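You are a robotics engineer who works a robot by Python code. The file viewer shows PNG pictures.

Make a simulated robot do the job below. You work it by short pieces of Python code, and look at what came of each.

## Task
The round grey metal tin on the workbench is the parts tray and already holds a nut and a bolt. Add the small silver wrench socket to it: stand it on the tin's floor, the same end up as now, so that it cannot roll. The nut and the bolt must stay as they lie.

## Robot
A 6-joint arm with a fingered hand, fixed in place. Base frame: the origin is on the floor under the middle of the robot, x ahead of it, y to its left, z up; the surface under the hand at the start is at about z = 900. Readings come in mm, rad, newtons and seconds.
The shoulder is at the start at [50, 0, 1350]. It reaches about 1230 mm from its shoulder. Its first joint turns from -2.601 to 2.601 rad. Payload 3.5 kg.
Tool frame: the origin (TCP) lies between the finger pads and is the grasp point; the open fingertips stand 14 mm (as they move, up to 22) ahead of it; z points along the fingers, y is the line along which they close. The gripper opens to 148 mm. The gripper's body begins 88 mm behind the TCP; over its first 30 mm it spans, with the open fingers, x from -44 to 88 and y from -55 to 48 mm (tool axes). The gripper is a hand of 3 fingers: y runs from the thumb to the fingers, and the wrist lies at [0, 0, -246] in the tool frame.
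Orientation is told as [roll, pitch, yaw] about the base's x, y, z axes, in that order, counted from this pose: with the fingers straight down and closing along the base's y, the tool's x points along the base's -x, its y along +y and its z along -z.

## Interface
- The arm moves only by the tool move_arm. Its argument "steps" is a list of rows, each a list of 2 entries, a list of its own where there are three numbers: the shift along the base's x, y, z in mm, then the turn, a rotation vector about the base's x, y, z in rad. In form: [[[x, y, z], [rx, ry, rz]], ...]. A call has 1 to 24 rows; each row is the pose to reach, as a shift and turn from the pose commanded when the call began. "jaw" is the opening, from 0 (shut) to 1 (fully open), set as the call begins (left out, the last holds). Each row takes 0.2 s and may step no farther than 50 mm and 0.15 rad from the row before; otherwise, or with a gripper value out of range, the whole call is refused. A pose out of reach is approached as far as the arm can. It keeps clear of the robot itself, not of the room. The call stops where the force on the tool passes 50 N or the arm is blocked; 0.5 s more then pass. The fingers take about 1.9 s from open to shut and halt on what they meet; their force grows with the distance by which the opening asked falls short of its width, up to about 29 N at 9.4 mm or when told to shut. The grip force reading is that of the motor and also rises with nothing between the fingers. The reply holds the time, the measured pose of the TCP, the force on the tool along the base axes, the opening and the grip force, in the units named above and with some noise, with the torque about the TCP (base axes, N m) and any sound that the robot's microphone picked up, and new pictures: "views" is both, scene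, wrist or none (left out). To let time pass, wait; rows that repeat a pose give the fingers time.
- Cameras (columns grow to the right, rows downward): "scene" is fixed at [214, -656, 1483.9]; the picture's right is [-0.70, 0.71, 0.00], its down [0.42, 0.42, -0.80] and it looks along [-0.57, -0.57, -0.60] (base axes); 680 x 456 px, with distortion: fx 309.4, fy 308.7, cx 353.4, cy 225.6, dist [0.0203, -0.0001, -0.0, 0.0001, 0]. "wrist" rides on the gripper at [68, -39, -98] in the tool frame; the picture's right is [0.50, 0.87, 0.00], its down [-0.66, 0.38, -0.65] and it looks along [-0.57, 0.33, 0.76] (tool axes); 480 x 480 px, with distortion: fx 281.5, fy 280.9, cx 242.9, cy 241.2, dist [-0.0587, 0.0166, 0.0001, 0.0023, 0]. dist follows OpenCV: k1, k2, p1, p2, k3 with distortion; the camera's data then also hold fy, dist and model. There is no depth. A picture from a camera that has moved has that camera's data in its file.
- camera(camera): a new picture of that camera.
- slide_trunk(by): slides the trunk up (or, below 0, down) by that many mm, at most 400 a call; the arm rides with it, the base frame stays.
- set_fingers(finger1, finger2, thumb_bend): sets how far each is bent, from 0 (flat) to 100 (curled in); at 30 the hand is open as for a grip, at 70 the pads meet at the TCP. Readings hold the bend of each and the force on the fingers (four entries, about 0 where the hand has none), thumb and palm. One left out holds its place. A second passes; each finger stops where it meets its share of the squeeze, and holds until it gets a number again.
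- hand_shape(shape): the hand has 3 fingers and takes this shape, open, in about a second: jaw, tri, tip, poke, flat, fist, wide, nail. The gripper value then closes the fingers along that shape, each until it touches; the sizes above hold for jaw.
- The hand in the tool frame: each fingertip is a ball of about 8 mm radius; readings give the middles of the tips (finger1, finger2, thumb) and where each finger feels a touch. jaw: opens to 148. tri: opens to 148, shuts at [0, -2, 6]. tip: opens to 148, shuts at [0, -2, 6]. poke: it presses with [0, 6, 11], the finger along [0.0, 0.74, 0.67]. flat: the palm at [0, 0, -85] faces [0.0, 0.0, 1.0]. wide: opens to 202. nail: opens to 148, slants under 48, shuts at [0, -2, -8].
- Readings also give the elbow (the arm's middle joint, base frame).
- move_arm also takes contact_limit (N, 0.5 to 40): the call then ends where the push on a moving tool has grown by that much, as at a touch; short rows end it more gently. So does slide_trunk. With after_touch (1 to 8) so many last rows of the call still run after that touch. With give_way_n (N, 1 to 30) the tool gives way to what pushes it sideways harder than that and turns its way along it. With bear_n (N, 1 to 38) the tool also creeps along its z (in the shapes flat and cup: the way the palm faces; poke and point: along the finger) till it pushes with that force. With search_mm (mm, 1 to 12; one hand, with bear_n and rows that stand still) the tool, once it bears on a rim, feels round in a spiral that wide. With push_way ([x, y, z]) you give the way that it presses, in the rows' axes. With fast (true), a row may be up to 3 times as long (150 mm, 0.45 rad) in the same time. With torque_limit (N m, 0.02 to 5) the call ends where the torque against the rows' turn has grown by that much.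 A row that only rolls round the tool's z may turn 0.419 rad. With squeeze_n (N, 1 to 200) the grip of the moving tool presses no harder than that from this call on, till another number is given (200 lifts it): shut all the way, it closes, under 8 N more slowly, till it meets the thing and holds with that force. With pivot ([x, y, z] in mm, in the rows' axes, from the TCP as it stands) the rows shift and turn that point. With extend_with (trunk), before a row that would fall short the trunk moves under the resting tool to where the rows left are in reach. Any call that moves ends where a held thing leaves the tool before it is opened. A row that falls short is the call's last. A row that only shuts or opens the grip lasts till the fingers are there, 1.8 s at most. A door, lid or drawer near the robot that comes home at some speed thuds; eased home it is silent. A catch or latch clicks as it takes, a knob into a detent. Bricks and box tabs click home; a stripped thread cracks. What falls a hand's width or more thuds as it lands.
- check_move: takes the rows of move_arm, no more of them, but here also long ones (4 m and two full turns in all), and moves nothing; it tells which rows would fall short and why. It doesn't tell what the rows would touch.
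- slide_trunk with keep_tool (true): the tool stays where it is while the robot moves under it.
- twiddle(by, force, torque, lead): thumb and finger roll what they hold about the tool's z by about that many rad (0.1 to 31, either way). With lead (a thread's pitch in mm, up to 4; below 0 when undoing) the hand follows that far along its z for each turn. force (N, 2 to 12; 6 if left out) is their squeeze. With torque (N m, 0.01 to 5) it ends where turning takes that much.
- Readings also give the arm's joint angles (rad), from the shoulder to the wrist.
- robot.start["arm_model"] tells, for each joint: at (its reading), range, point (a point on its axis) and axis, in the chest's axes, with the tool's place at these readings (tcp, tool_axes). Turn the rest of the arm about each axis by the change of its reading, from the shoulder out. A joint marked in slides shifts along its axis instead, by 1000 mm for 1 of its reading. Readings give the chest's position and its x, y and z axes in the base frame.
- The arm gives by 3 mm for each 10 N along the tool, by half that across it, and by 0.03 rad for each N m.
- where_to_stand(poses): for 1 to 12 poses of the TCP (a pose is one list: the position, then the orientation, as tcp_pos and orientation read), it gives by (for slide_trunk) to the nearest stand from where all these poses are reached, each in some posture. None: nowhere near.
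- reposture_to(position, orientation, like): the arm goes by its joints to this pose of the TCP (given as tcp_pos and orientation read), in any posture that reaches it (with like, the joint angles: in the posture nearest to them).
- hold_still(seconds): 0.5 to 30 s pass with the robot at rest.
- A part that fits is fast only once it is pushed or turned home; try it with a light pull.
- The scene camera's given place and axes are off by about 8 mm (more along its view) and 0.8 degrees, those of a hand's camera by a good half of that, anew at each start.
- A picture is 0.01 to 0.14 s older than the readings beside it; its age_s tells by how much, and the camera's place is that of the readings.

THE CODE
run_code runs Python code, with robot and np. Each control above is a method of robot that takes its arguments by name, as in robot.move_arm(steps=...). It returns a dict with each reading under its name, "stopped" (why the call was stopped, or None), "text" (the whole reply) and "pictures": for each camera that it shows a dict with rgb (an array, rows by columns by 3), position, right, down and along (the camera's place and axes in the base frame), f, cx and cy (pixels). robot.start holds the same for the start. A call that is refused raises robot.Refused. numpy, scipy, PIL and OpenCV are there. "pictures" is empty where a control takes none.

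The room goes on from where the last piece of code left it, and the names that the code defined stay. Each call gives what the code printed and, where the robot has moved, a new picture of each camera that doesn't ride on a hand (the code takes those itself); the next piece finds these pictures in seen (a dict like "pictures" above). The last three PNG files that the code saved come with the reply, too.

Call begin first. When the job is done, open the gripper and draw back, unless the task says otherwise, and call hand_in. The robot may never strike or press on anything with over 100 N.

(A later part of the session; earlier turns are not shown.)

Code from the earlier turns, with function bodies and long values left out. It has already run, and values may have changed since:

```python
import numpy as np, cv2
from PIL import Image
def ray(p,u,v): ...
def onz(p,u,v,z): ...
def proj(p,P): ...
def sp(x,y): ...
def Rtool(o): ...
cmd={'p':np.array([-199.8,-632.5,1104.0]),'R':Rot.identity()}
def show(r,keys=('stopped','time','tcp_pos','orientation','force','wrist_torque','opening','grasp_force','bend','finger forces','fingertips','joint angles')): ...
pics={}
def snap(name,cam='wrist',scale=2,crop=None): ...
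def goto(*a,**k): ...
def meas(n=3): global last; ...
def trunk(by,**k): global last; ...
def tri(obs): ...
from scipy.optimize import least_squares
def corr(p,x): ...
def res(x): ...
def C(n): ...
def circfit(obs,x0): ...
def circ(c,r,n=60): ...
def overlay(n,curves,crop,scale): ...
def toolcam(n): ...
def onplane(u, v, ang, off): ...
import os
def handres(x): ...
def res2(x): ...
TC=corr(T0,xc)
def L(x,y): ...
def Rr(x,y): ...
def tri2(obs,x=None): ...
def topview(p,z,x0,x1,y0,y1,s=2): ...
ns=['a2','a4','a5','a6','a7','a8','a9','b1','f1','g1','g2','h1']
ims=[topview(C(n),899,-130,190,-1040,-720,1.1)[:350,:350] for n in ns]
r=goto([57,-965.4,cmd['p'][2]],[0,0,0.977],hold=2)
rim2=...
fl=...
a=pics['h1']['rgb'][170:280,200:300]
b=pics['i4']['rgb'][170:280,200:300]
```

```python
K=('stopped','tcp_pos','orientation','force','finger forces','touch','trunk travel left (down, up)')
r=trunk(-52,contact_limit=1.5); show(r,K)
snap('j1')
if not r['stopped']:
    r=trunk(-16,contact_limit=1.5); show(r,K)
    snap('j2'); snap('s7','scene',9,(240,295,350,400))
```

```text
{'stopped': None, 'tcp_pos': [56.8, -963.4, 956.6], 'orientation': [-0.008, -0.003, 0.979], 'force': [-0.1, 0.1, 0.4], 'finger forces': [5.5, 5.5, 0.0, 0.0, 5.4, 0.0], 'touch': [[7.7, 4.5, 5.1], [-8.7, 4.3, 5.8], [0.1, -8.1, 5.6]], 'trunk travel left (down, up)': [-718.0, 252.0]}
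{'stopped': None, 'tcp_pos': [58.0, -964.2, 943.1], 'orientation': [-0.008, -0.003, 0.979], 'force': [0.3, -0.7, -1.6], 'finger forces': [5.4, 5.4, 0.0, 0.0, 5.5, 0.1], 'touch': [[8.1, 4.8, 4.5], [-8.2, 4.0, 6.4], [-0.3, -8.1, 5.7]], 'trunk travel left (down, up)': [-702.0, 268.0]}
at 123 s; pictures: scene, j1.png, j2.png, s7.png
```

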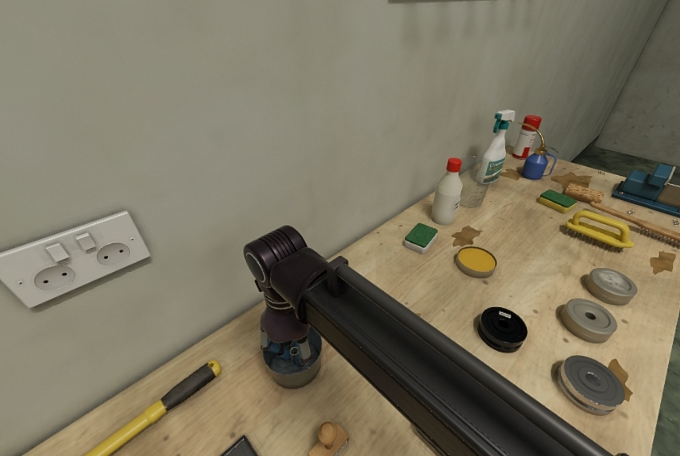

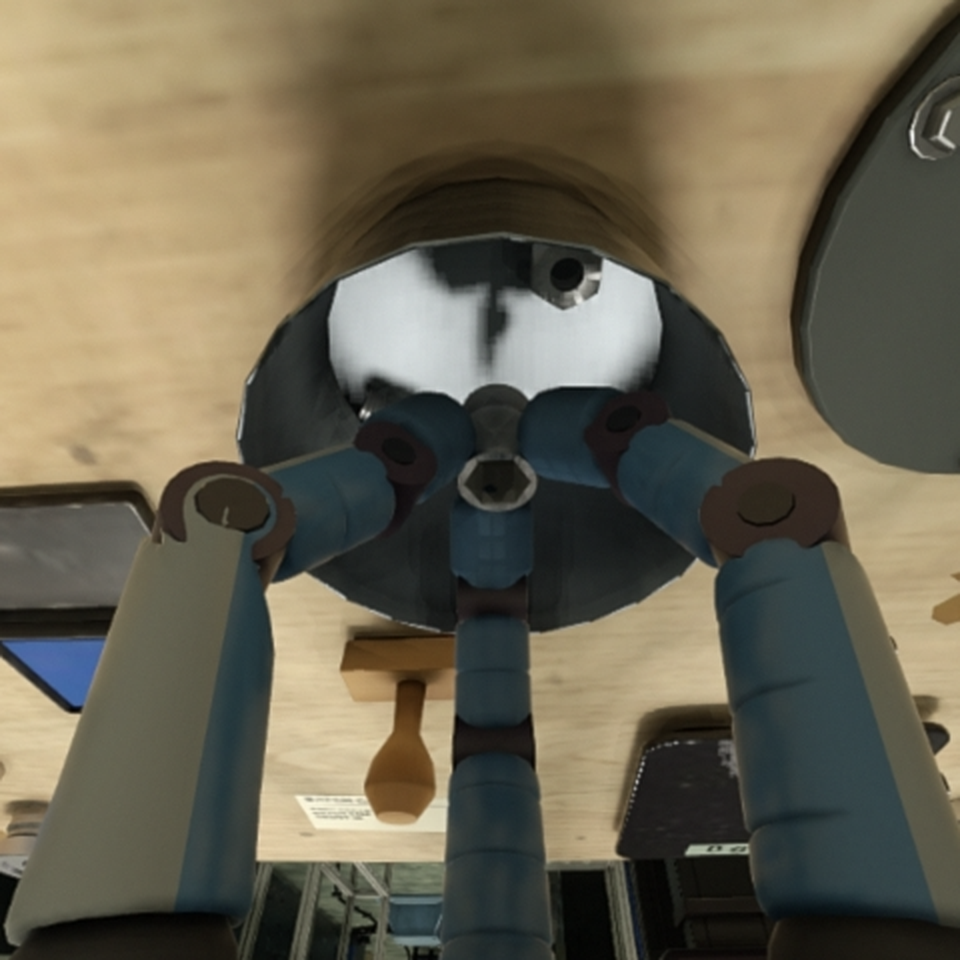

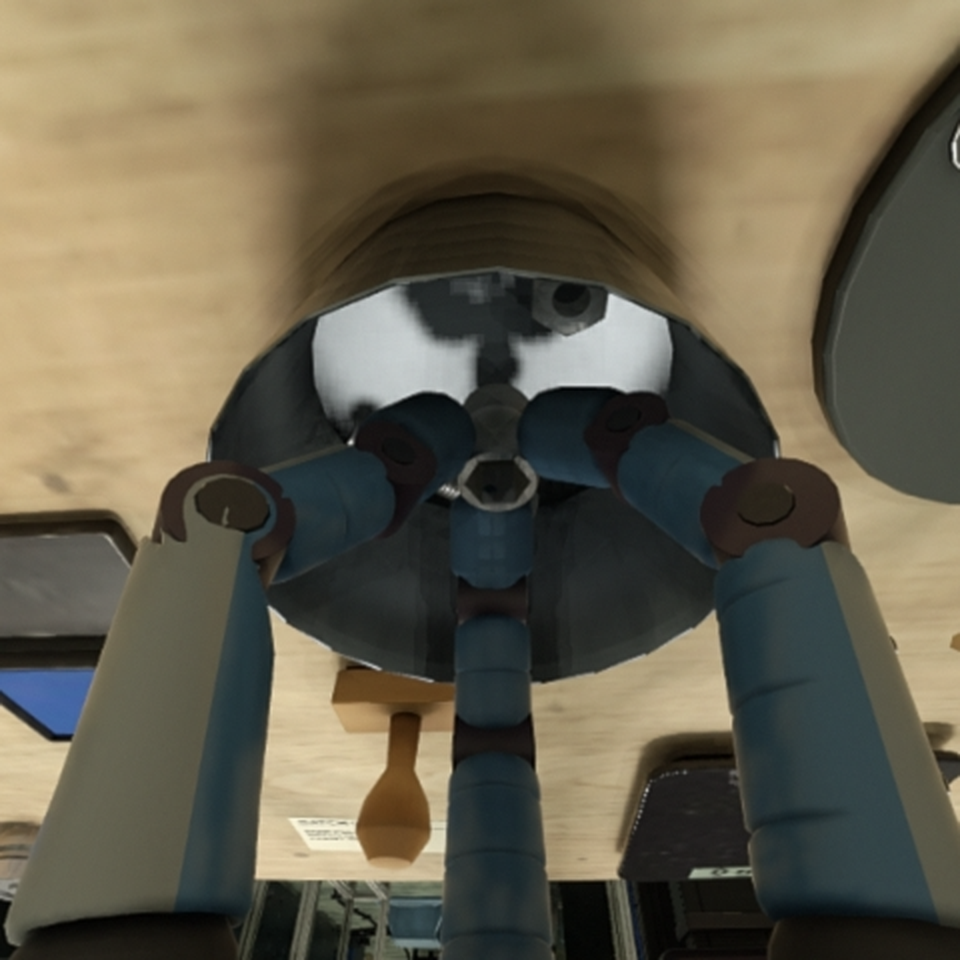

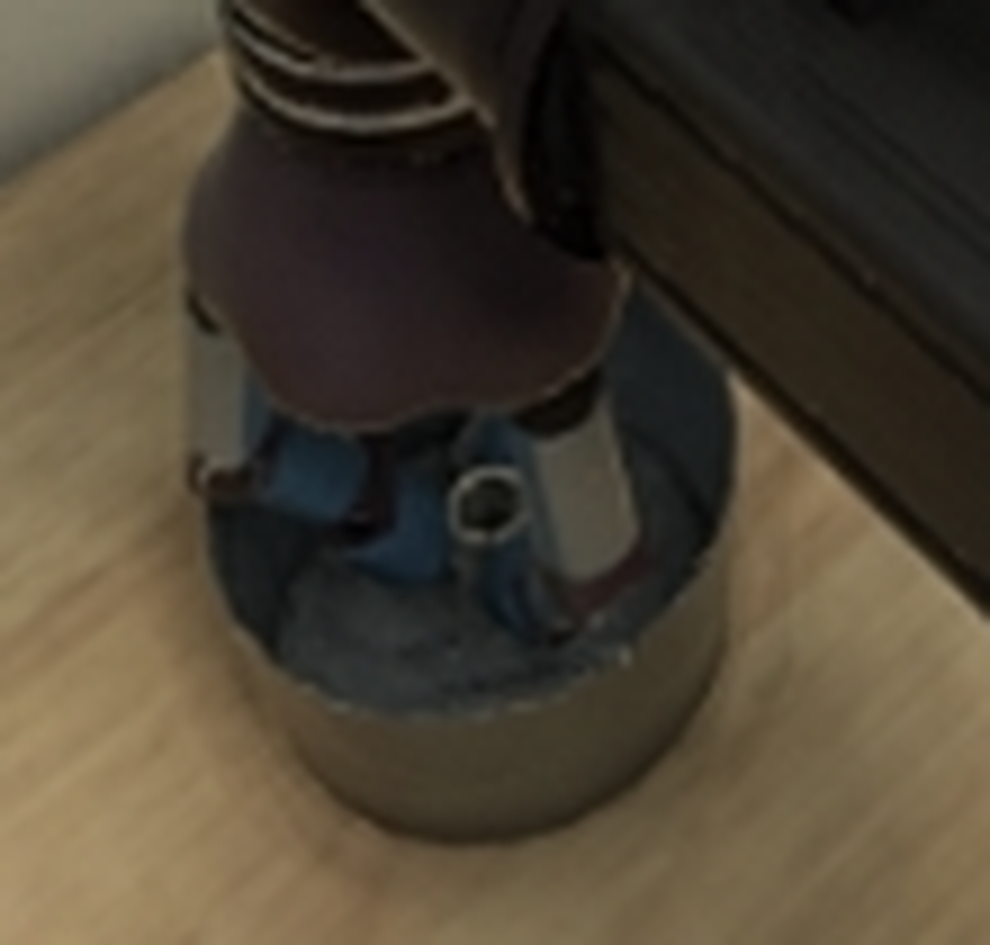

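```python
def rimtool(pts,r=53.7):
    def f(x):
        return [np.hypot(*(onz(TC,u/2-.25,v/2-.25,x[2])[:2]-x[:2]))-r for u,v in pts]
    s=least_squares(f,[0,0,-15]); return s.x.round(1), s.fun.round(1)
print(rimtool([(497,267),(395,278),(600,283),(305,318),(690,322),(243,368),(750,378),(210,437),(777,440),(290,628),(383,669),(600,671),(695,628),(450,682),(535,683)]))
print(rimtool([(497,234),(405,247),(590,247),(247,380),(745,385),(237,440),(755,445),(320,584),(400,621),(640,602),(590,622),(540,631)]))
r=trunk(-6,contact_limit=1.5); show(r,K)
r=robot.hold_still(seconds=0.5); last=r; show(r,('mean force','finger forces'))
snap('j3')
```

```text
(array([ -1.1,   0.5, -15.6]), array([-0.1,  0.1, -0.3, -0.1, -0. ,  0.3,  0.1, -0.1, -0.2,  0.7, -0.4,
        0.2,  0.7, -0.7, -0.2]))
(array([-1.2,  1.3, -0.1]), array([-0.1, -0. , -0. ,  0.1, -0.3,  0.1,  0.2,  0.3, -0.4,  0.5,  0.3,
       -0.7]))
{'stopped': None, 'tcp_pos': [56.8, -963.9, 934.4], 'orientation': [-0.008, -0.003, 0.979], 'force': [0.4, -0.8, 0.1], 'finger forces': [5.8, 5.4, 0.0, 0.0, 5.4, 0.1], 'touch': [[7.9, 5.2, 4.0], [-7.0, 3.2, 5.7], [0.6, -8.3, 6.2]], 'trunk travel left (down, up)': [-696.0, 274.0]}
{'mean force': [0.42, -0.03, 0.14], 'finger forces': [5.6, 5.4, 0.0, 0.0, 5.4, 0.0]}
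at 124 s; pictures: scene, j3.png
```

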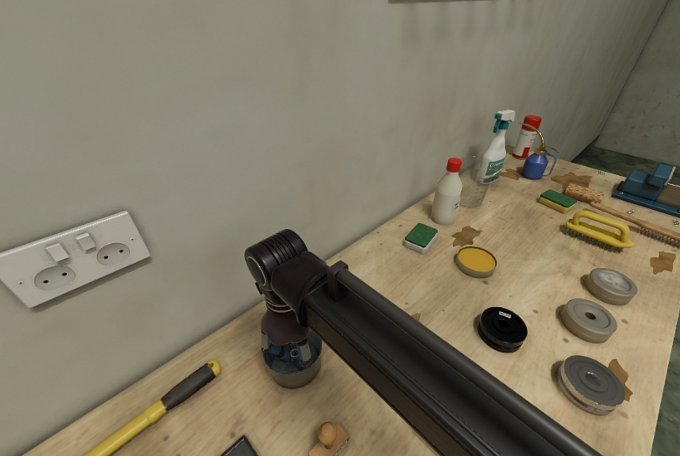

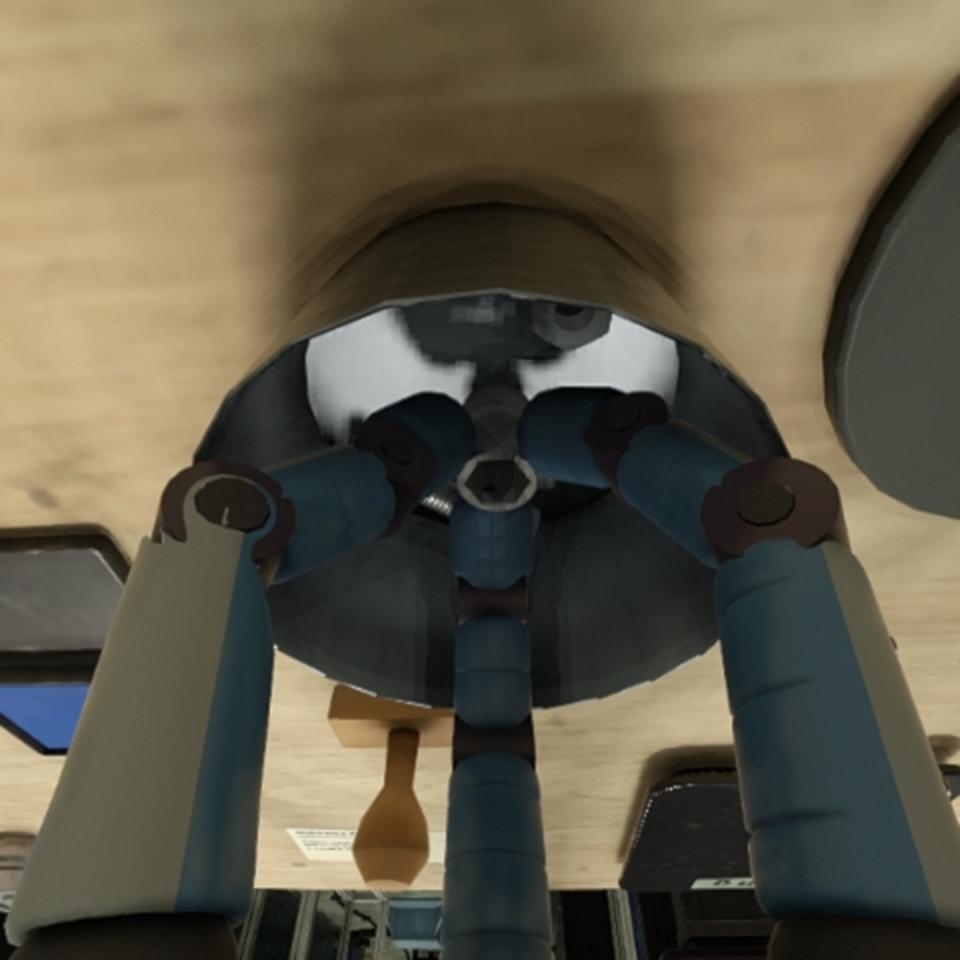

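```python
r=trunk(-3,contact_limit=1.5); show(r,K)
r=robot.hold_still(seconds=1); last=r; show(r,('mean force','finger forces'))
for i in range(4):
    if r['mean force'][2]>0.7: break
    r=trunk(-1,contact_limit=1.5); show(r,K)
    r=robot.hold_still(seconds=1); last=r; show(r,('mean force','finger forces','wrist_torque','touch'))
snap('j4'); snap('j4z','wrist',8,(186,150,306,270)); snap('s8','scene',9,(240,295,350,400))
```

```text
STOP time: 125.4
tcp_pos: [56.3, -965.0, 932.5]
orientation: [-0.008, -0.001, 0.979]
force: [0.2, -0.6, 1.7]
wrist_torque: [-0.07, 0.06, -0.05]
opening: 12.9
grasp_force: 5.8
shape: tri
bend: [66.0, 67.0, 67.0]
finger forces: [6.8, 5.4, 0.1, 0.1, 5.5, 0.0]
fingertips: [[13.4, 7.8, 5.1], [-12.3, 7.0, 5.7], [0.6, -13.1, 5.4]]
touch: [[7.5, 5.2, 5.2], [-8.7, 3.7, 5.6], [0.0, -7.8, 6.0]]
joint angles: [1.566, 0.0, 0.257, 0.267, 0.007, -1.566, 2.168]
elbow: [56.6, -861.8, 1179.2]
trunk travel left (down, up): [-693.0, 277.0]
chest position: [-0.0, 0.6, 1175.9]
chest axes: [[1.0, 0.0001, 0.0], [-0.0001, 1.0, -0.0001], [0.0, 0.0001, 1.0]]
stopped: the force on the tool changed by as much as was asked; the commanded pose is now the measured one
{'stopped': 'the force on the tool changed by as much as was asked; the commanded pose is now the measured one', 'tcp_pos': [56.3, -965.0, 932.5], 'orientation': [-0.008, -0.001, 0.979], 'force': [0.2, -0.6, 1.7], 'finger forces': [6.8, 5.4, 0.1, 0.1, 5.5, 0.0], 'touch': [[7.5, 5.2, 5.2], [-8.7, 3.7, 5.6], [0.0, -7.8, 6.0]], 'trunk travel left (down, up)': [-693.0, 277.0]}
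{'mean force': [0.92, -0.27, 1.67], 'finger forces': [6.7, 5.3, 0.0, 0.0, 5.6, 0.0]}
at 126 s; pictures: scene, j4.png, j4z.png, s8.png
```

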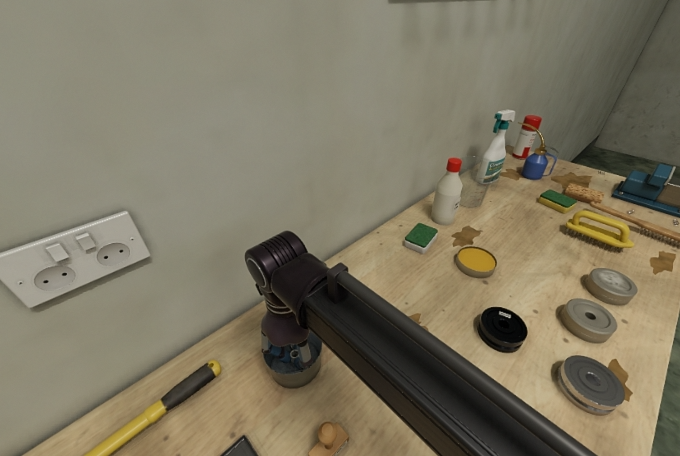

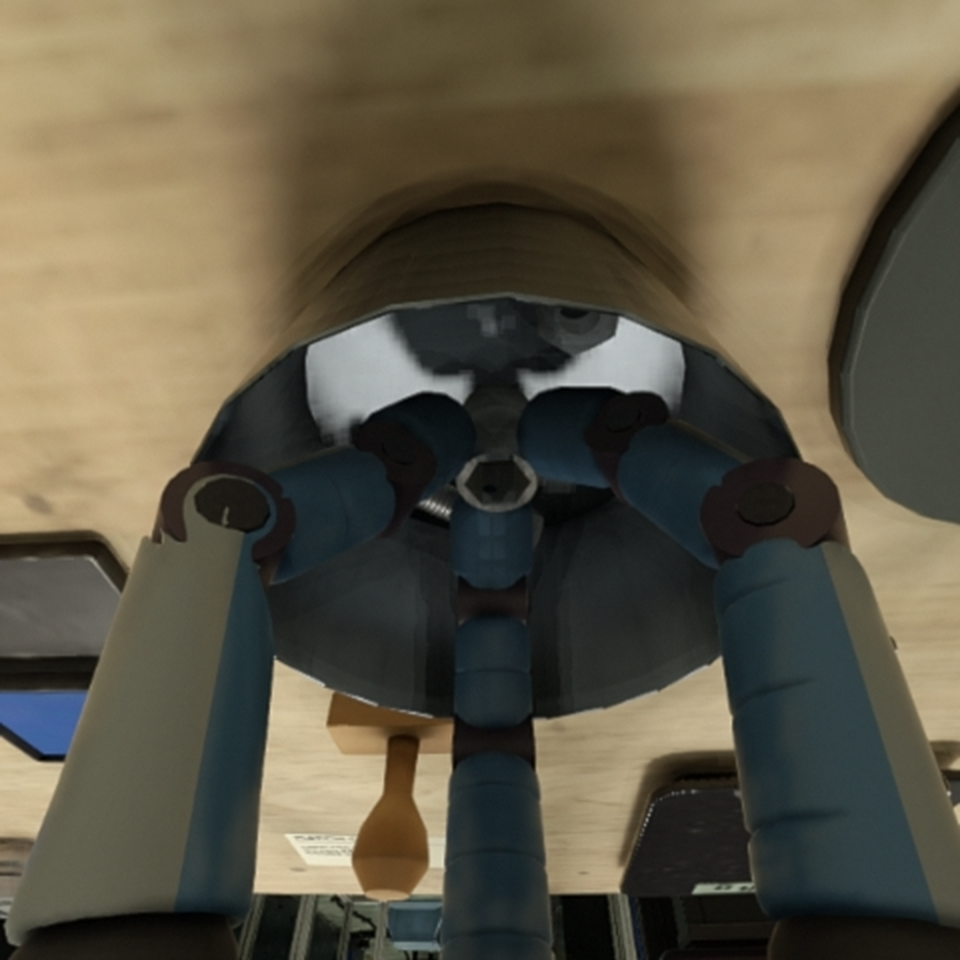

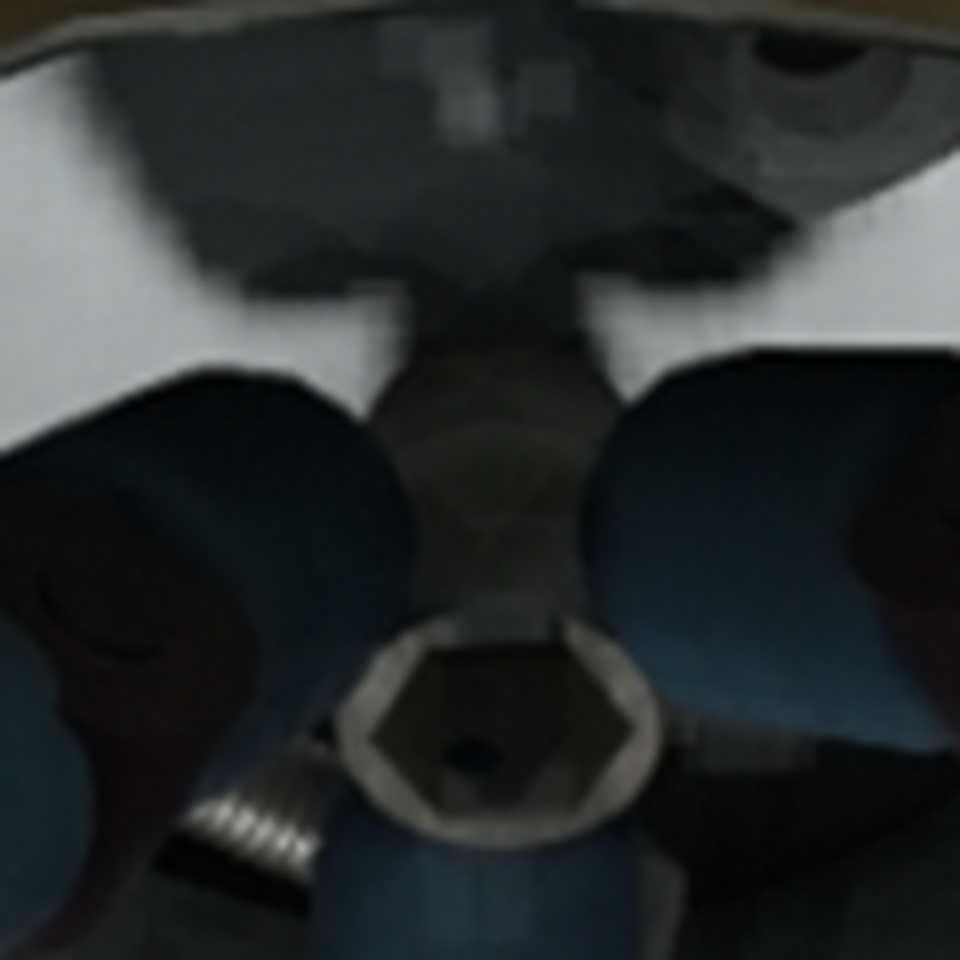

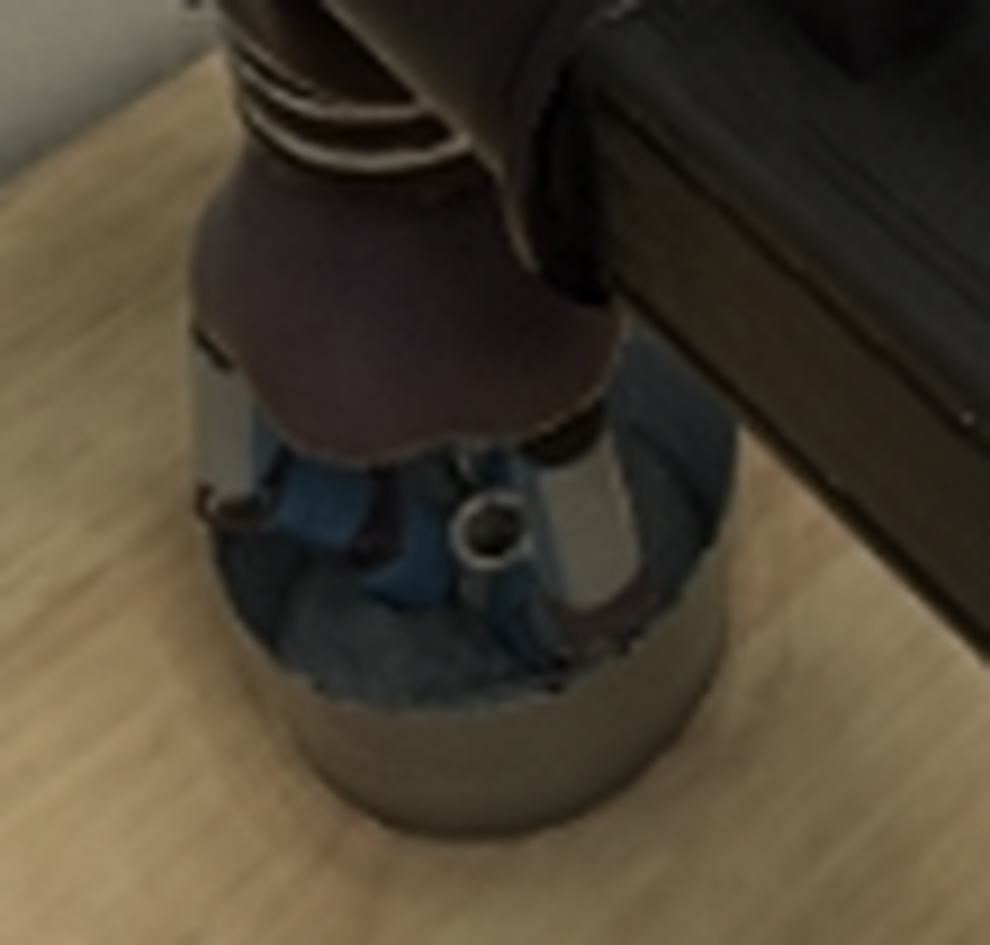

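```python
cmd['p'][:2]=[57,-965.4]
r=trunk(5); r=robot.hold_still(seconds=1); last=r; show(r,('mean force','finger forces','tcp_pos','trunk travel left (down, up)'))
r=trunk(72); show(r,K)
snap('k1')
r=goto([10.5,-860,cmd['p'][2]],step=12,hold=2); show(r,K)
r=trunk(-70,contact_limit=3); show(r,K)
snap('k2')
```

```text
{'mean force': [0.16, -0.26, -0.18], 'finger forces': [5.5, 5.5, 0.0, 0.0, 5.5, 0.0], 'tcp_pos': [56.8, -964.3, 937.4], 'trunk travel left (down, up)': [-698.0, 272.0]}
{'stopped': None, 'tcp_pos': [56.3, -965.5, 1010.2], 'orientation': [-0.008, -0.003, 0.979], 'force': [0.0, -0.3, 0.4], 'finger forces': [5.5, 5.4, 0.0, 0.0, 5.4, 0.0], 'touch': [[8.3, 5.0, 4.8], [-7.9, 3.7, 6.2], [-0.4, -7.3, 6.4]], 'trunk travel left (down, up)': [-770.0, 200.0]}
{'stopped': None, 'tcp_pos': [10.5, -859.4, 1009.2], 'orientation': [-0.008, -0.003, 0.979], 'force': [-0.6, 1.0, -0.1], 'finger forces': [5.6, 5.3, 0.0, 0.0, 5.7, 0.1], 'touch': [[7.7, 5.0, 5.2], [-7.5, 3.8, 4.6], [-0.7, -6.5, 5.3]], 'trunk travel left (down, up)': [-770.0, 200.0]}
{'stopped': None, 'tcp_pos': [9.9, -858.7, 937.8], 'orientation': [-0.008, -0.003, 0.979], 'force': [0.1, -0.3, 0.1], 'finger forces': [5.4, 5.3, 0.1, 0.1, 5.5, 0.1], 'touch': [[7.8, 5.0, 5.3], [-8.2, 4.2, 5.6], [-0.1, -6.8, 5.9]], 'trunk travel left (down, up)': [-700.0, 270.0]}
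at 137 s; pictures: scene, k1.png, k2.png
```

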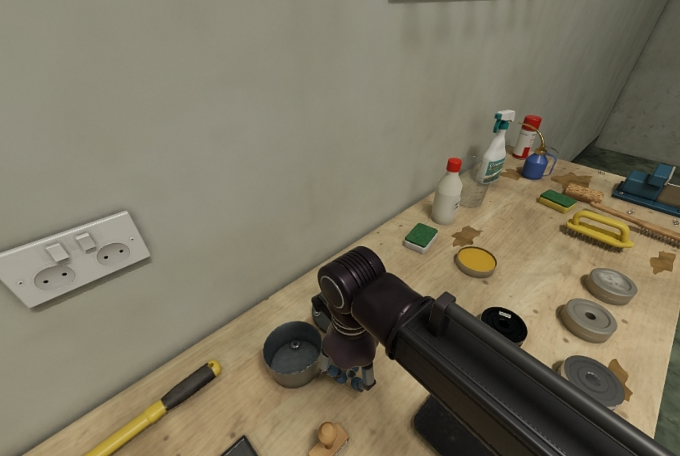

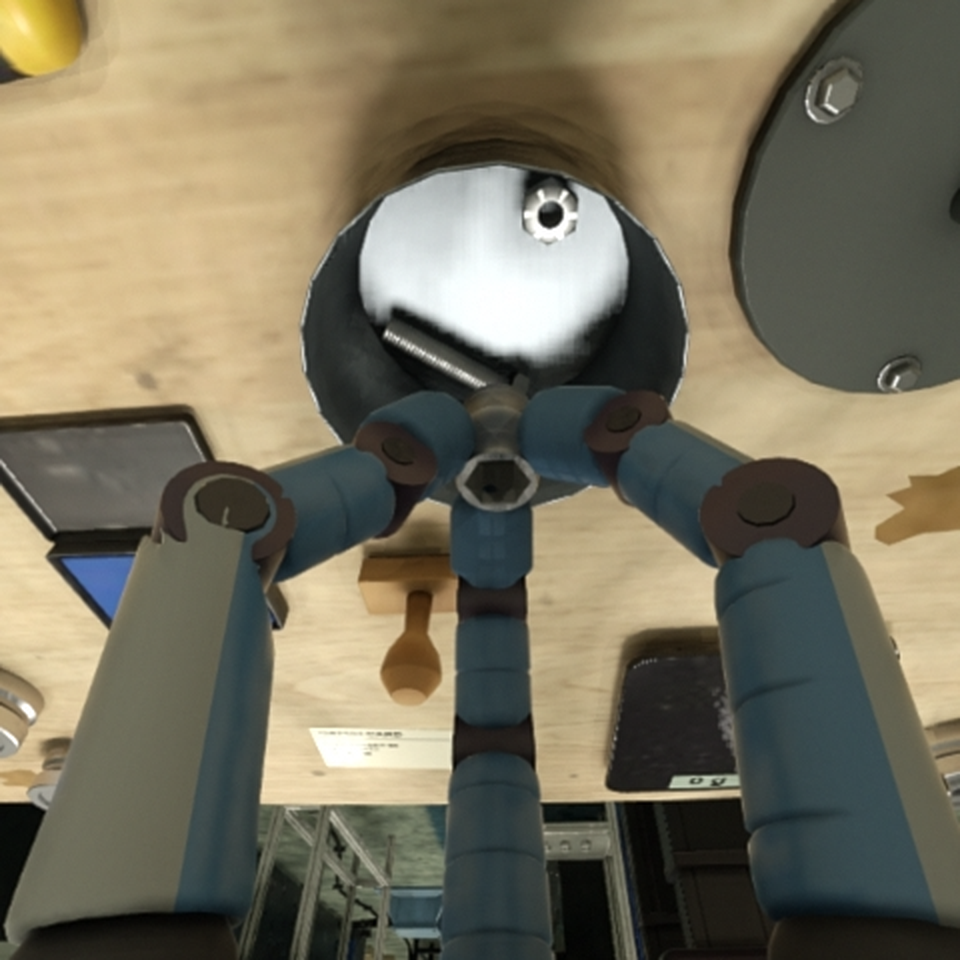

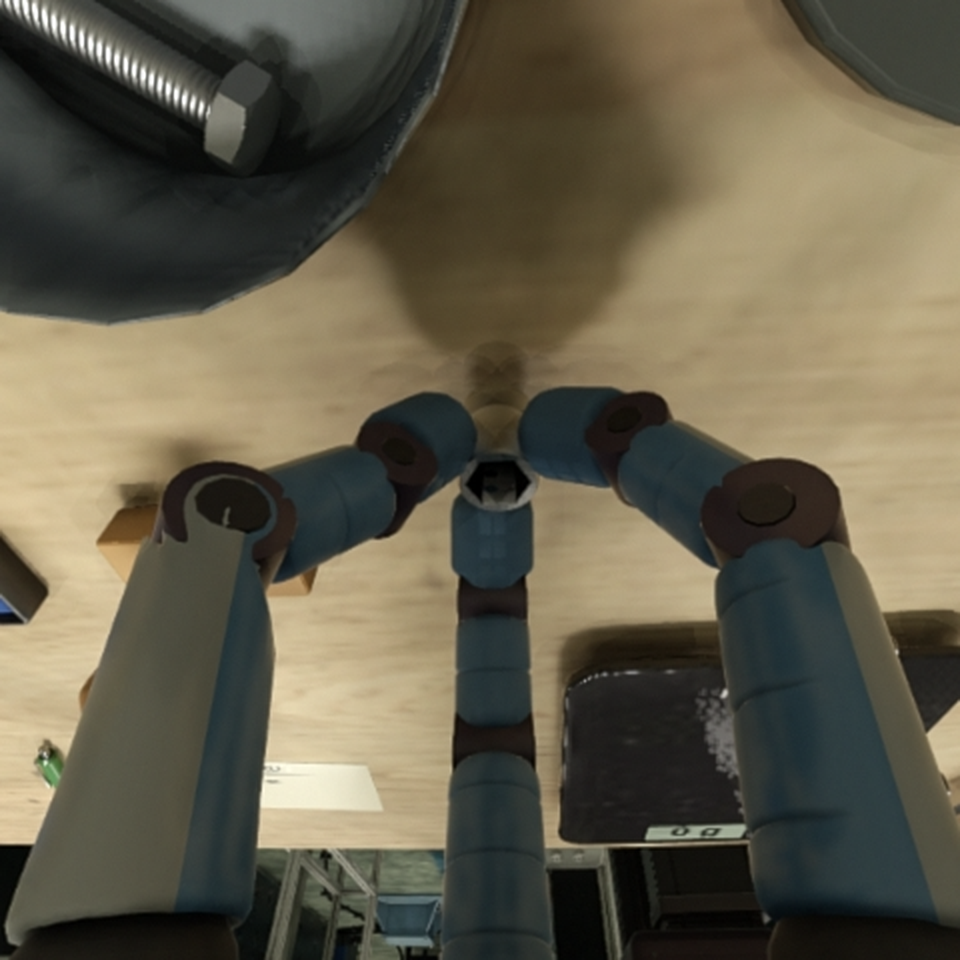

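```python
r=trunk(-7,contact_limit=1.5); show(r,K)
r=robot.hold_still(seconds=1); last=r; show(r,('mean force','finger forces'))
for i in range(6):
    if r['mean force'][2]>0.6: break
    r=trunk(-1); 
    r=robot.hold_still(seconds=1); last=r; show(r,('mean force','finger forces','wrist_torque','trunk travel left (down, up)'))
snap('k3z','wrist',8,(186,150,306,270))
r=goto(jaw=18/148,hold=4); show(r,('stopped','opening','fingertips','finger forces','touch','mean force','tcp_pos','trunk travel left (down, up)'))
snap('k4z','wrist',8,(186,150,306,270))
```

```text
{'stopped': None, 'tcp_pos': [10.6, -858.5, 932.1], 'orientation': [-0.008, -0.003, 0.979], 'force': [0.3, -0.5, -0.4], 'finger forces': [5.4, 5.3, 0.0, 0.0, 5.4, 0.0], 'touch': [[8.4, 5.4, 5.1], [-7.5, 3.8, 6.3], [0.2, -7.1, 5.7]], 'trunk travel left (down, up)': [-693.0, 277.0]}
{'mean force': [0.11, 0.03, -0.23], 'finger forces': [5.4, 5.3, 0.0, 0.0, 5.4, 0.0]}
{'mean force': [-0.09, 0.05, -0.34], 'finger forces': [5.4, 5.3, 0.0, 0.0, 5.4, 0.0], 'wrist_torque': [0.01, -0.01, 0.03], 'trunk travel left (down, up)': [-692.0, 278.0]}
{'mean force': [-0.05, 0.21, -0.08], 'finger forces': [5.4, 5.3, 0.0, 0.0, 5.5, 0.0], 'wrist_torque': [0.02, 0.02, 0.02], 'trunk travel left (down, up)': [-691.0, 279.0]}
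{'mean force': [0.19, -0.15, -0.25], 'finger forces': [5.4, 5.3, 0.1, 0.0, 5.4, 0.0], 'wrist_torque': [0.0, 0.01, -0.01], 'trunk travel left (down, up)': [-690.0, 280.0]}
{'mean force': [0.11, 0.06, -0.35], 'finger forces': [5.5, 5.3, 0.1, 0.1, 5.4, 0.0], 'wrist_torque': [0.01, -0.03, -0.03], 'trunk travel left (down, up)': [-689.0, 281.0]}
{'mean force': [0.46, 0.02, 5.55], 'finger forces': [6.0, 6.8, 0.1, 0.0, 6.3, 0.0], 'wrist_torque': [-0.05, 0.03, -0.01], 'trunk travel left (down, up)': [-688.0, 282.0]}
{'stopped': None, 'opening': 17.1, 'fingertips': [[15.6, 8.3, 5.5], [-14.2, 8.2, 5.0], [0.4, -16.0, 5.7]], 'finger forces': [0.1, 0.1, 0.1, 0.1, 0.0, 0.0], 'touch': None, 'mean force': [0.06, -0.23, 1.46], 'tcp_pos': [11.2, -859.2, 926.1], 'trunk travel left (down, up)': [-688.0, 282.0]}
at 149 s; pictures: scene, k3z.png, k4z.png
```

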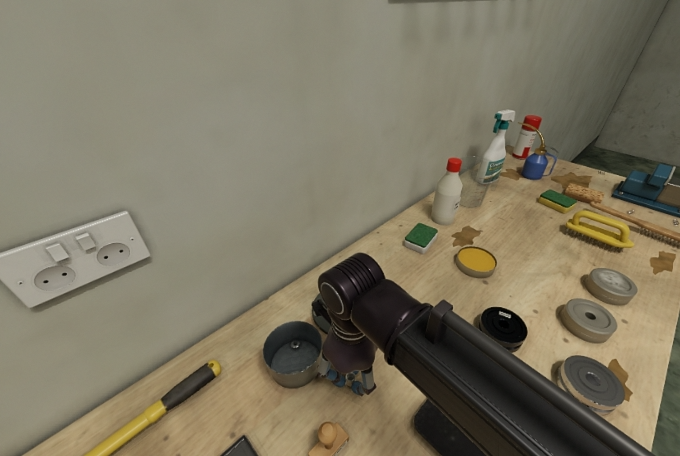

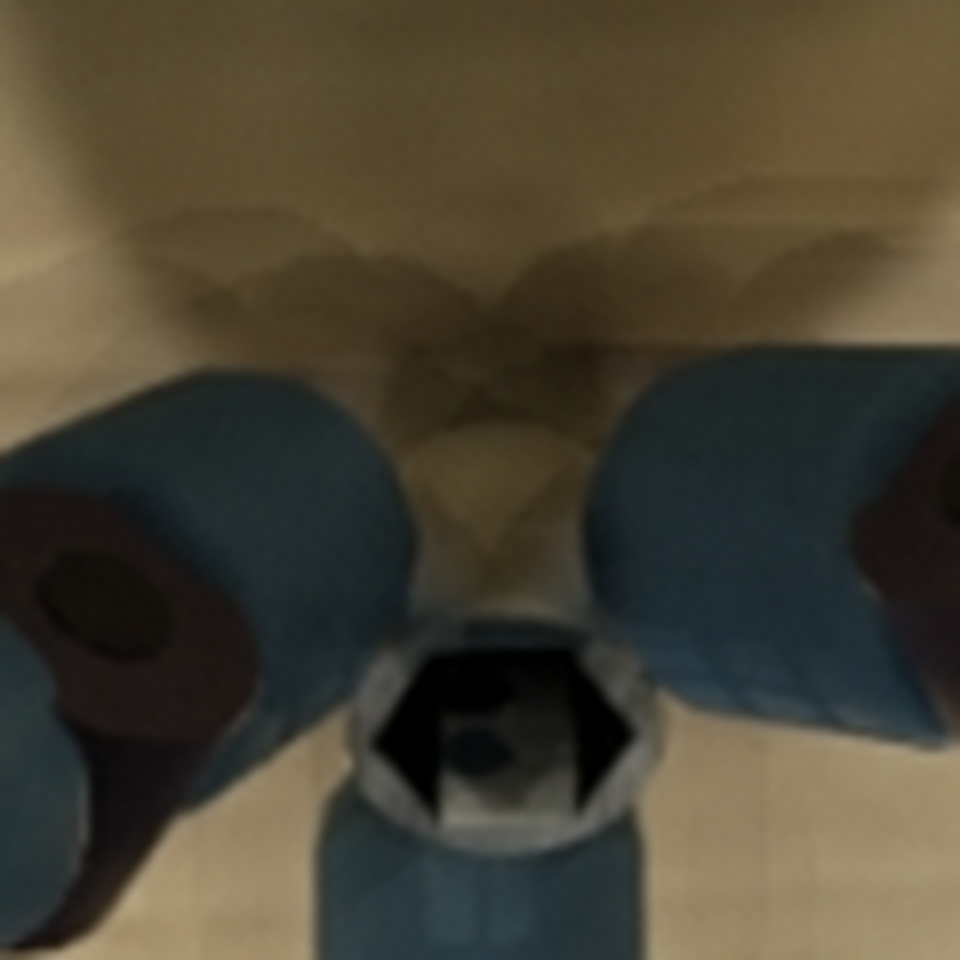

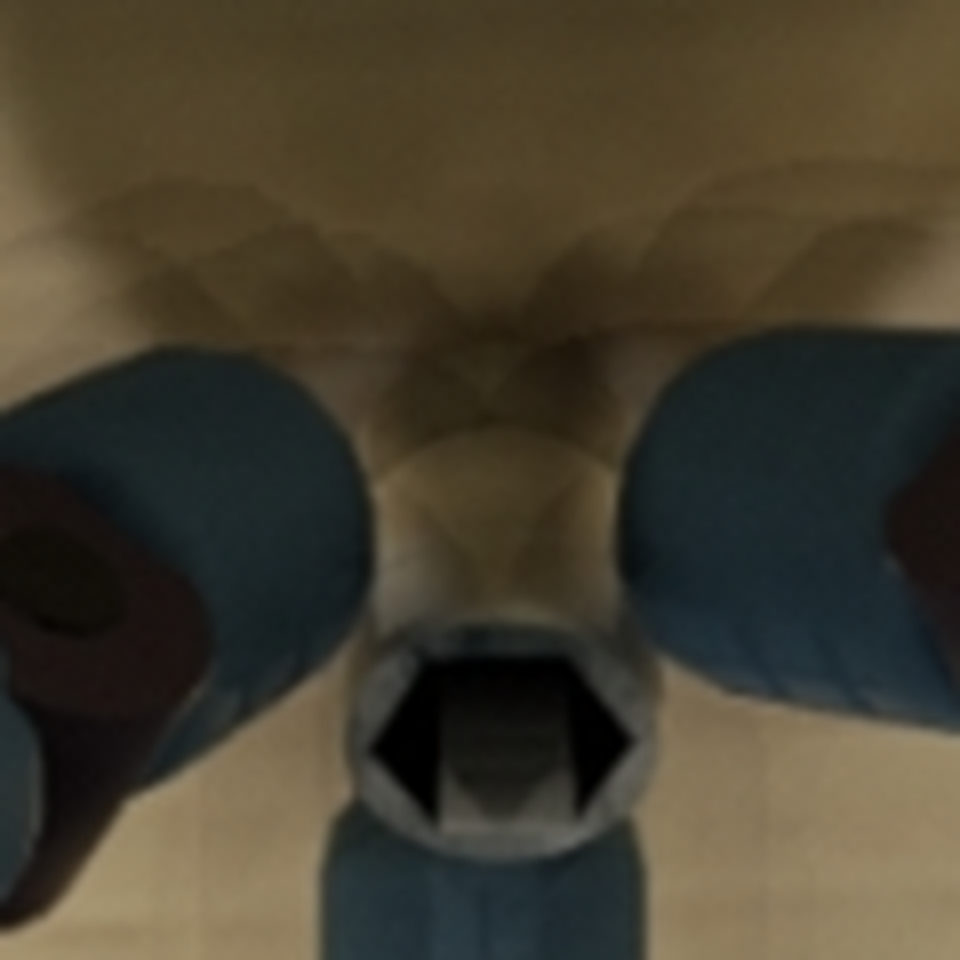

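```python
r=robot.hold_still(seconds=1); last=r; show(r,('mean force','finger forces'))
r=trunk(24); show(r,K)
snap('k5z','wrist',8,(186,150,306,270))
r=goto(jaw=0.02,hold=5); show(r,('opening','fingertips','finger forces'))
r=trunk(-5); show(r,K)
for i in range(12):
    r=trunk(-0.7); 
    r=robot.hold_still(seconds=0.5); last=r; show(r,('mean force','finger forces','touch','tcp_pos','trunk travel left (down, up)'))
    if max(r['finger forces'])>0.5: break
snap('k6z','wrist',8,(186,150,306,270))
```

```text
{'mean force': [-0.03, -0.05, -0.2], 'finger forces': [0.1, 0.1, 0.1, 0.0, 0.0, 0.1]}
{'stopped': None, 'tcp_pos': [10.1, -859.2, 950.8], 'orientation': [-0.008, -0.003, 0.979], 'force': [-0.5, -1.4, 0.1], 'finger forces': [0.0, 0.0, 0.0, 0.1, 0.0, 0.1], 'touch': None, 'trunk travel left (down, up)': [-712.0, 258.0]}
{'opening': 3.2, 'fingertips': [[8.0, 4.0, 5.7], [-8.6, 3.2, 6.4], [-0.2, -9.7, 5.9]], 'finger forces': [0.0, 0.1, 0.0, 0.0, 0.0, 0.0]}
{'stopped': None, 'tcp_pos': [9.5, -858.3, 945.6], 'orientation': [-0.008, -0.003, 0.979], 'force': [0.2, -0.3, 0.5], 'finger forces': [0.0, 0.0, 0.1, 0.0, 0.1, 0.0], 'touch': None, 'trunk travel left (down, up)': [-707.0, 263.0]}
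{'mean force': [-0.06, 0.13, -0.09], 'finger forces': [0.0, 0.1, 0.0, 0.1, 0.1, 0.1], 'touch': None, 'tcp_pos': [9.8, -857.7, 944.5], 'trunk travel left (down, up)': [-706.0, 264.0]}
{'mean force': [0.19, 0.06, -0.33], 'finger forces': [0.0, 0.0, 0.1, 0.0, 0.0, 0.0], 'touch': None, 'tcp_pos': [9.8, -857.8, 944.5], 'trunk travel left (down, up)': [-705.0, 265.0]}
{'mean force': [0.32, -0.18, -0.28], 'finger forces': [0.0, 0.1, 0.1, 0.0, 0.0, 0.0], 'touch': None, 'tcp_pos': [10.2, -858.6, 943.4], 'trunk travel left (down, up)': [-705.0, 265.0]}
{'mean force': [-0.28, -0.11, 1.55], 'finger forces': [0.5, 0.5, 0.1, 0.0, 0.0, 0.0], 'touch': [[8.6, -0.1, 15.0], [-5.3, 7.6, 14.3], None], 'tcp_pos': [10.2, -858.4, 942.3], 'trunk travel left (down, up)': [-704.0, 266.0]}
{'mean force': [0.26, 0.11, 4.74], 'finger forces': [0.8, 2.9, 0.0, 0.1, 0.1, 0.0], 'touch': [[4.7, 5.8, 13.7], [-4.6, 5.7, 15.6], None], 'tcp_pos': [10.1, -858.1, 942.5], 'trunk travel left (down, up)': [-703.0, 267.0]}
at 159 s; pictures: scene, k5z.png, k6z.png
```

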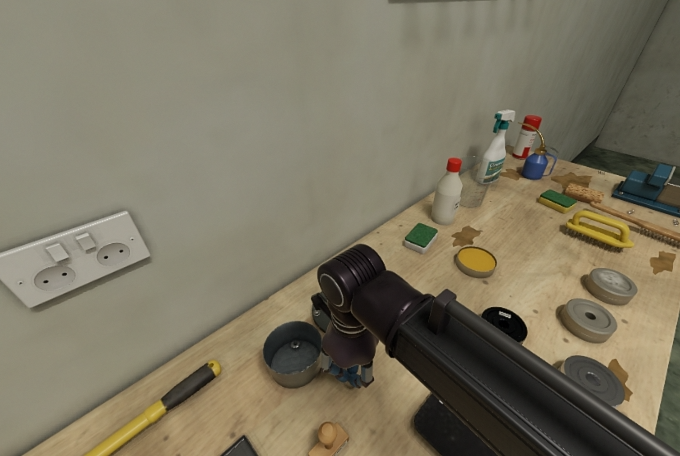

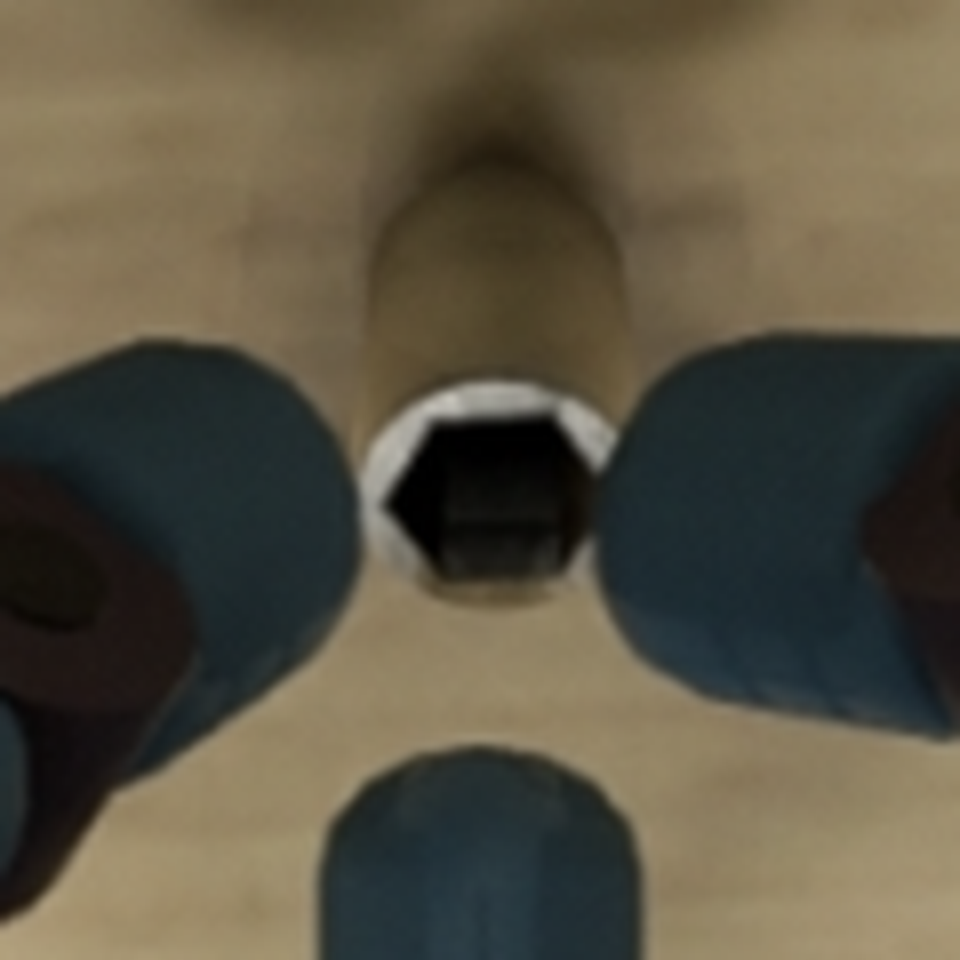

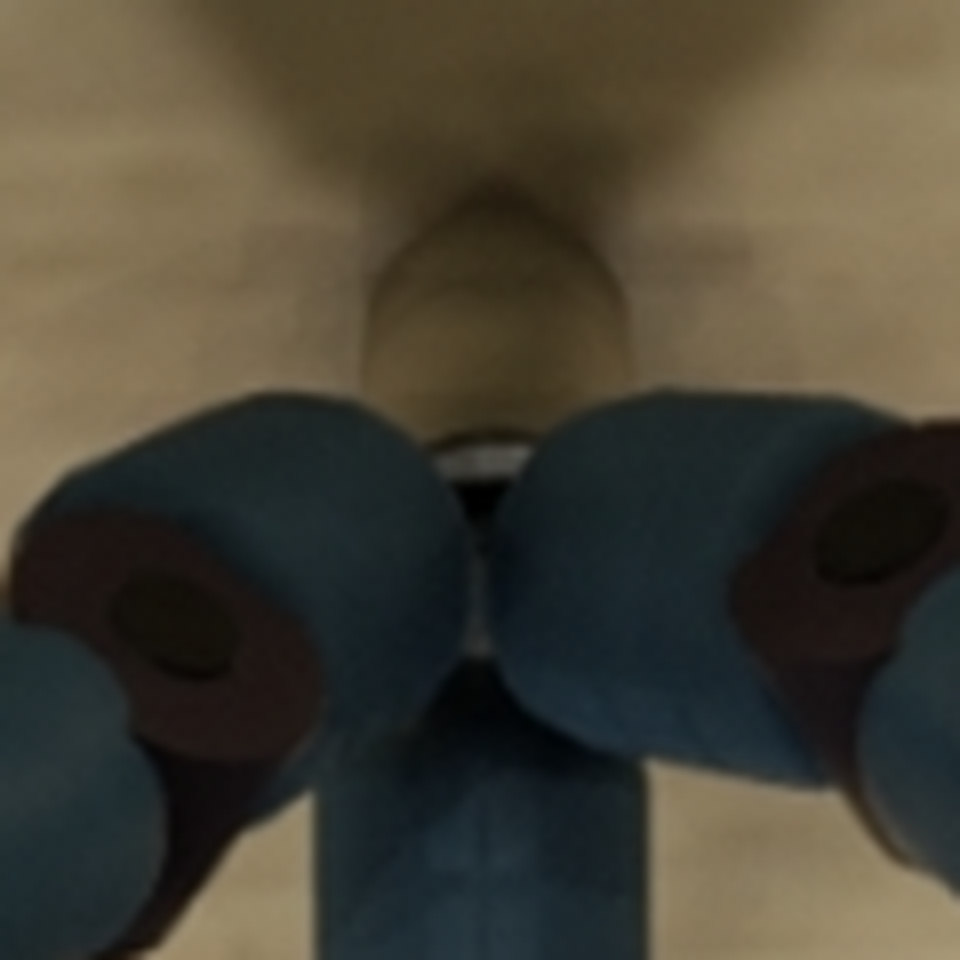

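```python
# trunk 'up' travel is 266.5 now
r=trunk(5); 
r=goto(jaw=24/148,hold=5); show(r,('opening','fingertips','finger forces'))
r=trunk(-13.8); show(r,K)
snap('m1z','wrist',8,(186,150,306,270))
r=goto(jaw=0,squeeze_n=4,hold=8); show(r,('opening','fingertips','finger forces','touch','mean force'))
snap('m2z','wrist',8,(186,150,306,270))
r=trunk(3); show(r,K)
snap('m3z','wrist',8,(186,150,306,270))
r=robot.hold_still(seconds=15); last=r; show(r,('opening','fingertips','finger forces','touch','mean force'))
snap('m4z','wrist',8,(186,150,306,270))
ims=[pics[n]['rgb'][175:275,206:286] for n in('m1z','m2z','m3z','m4z')]
Image.fromarray(np.hstack(ims)).resize((1600,500),Image.BICUBIC).save('o.png')
for n in('m1z','m3z'): os.remove(n+'.png')
```

```text
{'opening': 22.3, 'fingertips': [[16.9, 9.9, 5.8], [-17.2, 9.1, 5.8], [-0.1, -19.9, 6.5]], 'finger forces': [0.0, 0.1, 0.0, 0.0, 0.0, 0.1]}
{'stopped': None, 'tcp_pos': [10.6, -859.0, 933.3], 'orientation': [-0.008, -0.003, 0.979], 'force': [0.3, 0.2, 0.5], 'finger forces': [0.0, 0.1, 0.1, 0.0, 0.1, 0.0], 'touch': None, 'trunk travel left (down, up)': [-694.0, 276.0]}
{'opening': 13.6, 'fingertips': [[13.5, 7.8, 5.7], [-12.1, 7.2, 6.3], [0.8, -13.5, 6.7]], 'finger forces': [3.7, 4.0, 0.1, 0.0, 3.5, 0.0], 'touch': [[8.8, 4.5, 6.0], [-7.3, 3.7, 6.2], [-0.1, -8.0, 6.0]], 'mean force': [0.02, 0.04, 0.07]}
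{'stopped': None, 'tcp_pos': [10.1, -858.3, 936.1], 'orientation': [-0.008, -0.003, 0.979], 'force': [-0.2, -0.3, -0.5], 'finger forces': [3.6, 4.0, 0.0, 0.0, 3.6, 0.0], 'touch': [[8.3, 5.0, 5.4], [-7.1, 4.1, 6.4], [0.3, -7.5, 6.2]], 'trunk travel left (down, up)': [-697.0, 273.0]}
{'opening': 13.4, 'fingertips': [[12.7, 7.1, 5.5], [-12.1, 7.2, 6.3], [0.5, -15.5, 6.4]], 'finger forces': [3.1, 3.2, 0.1, 0.0, 3.3, 0.0], 'touch': [[8.4, 3.9, 6.2], [-6.4, 2.7, 6.4], [-0.4, -7.9, 5.9]], 'mean force': [-0.05, 0.0, -0.26]}
at 181 s; pictures: scene, m2z.png, m4z.png, o.png
```

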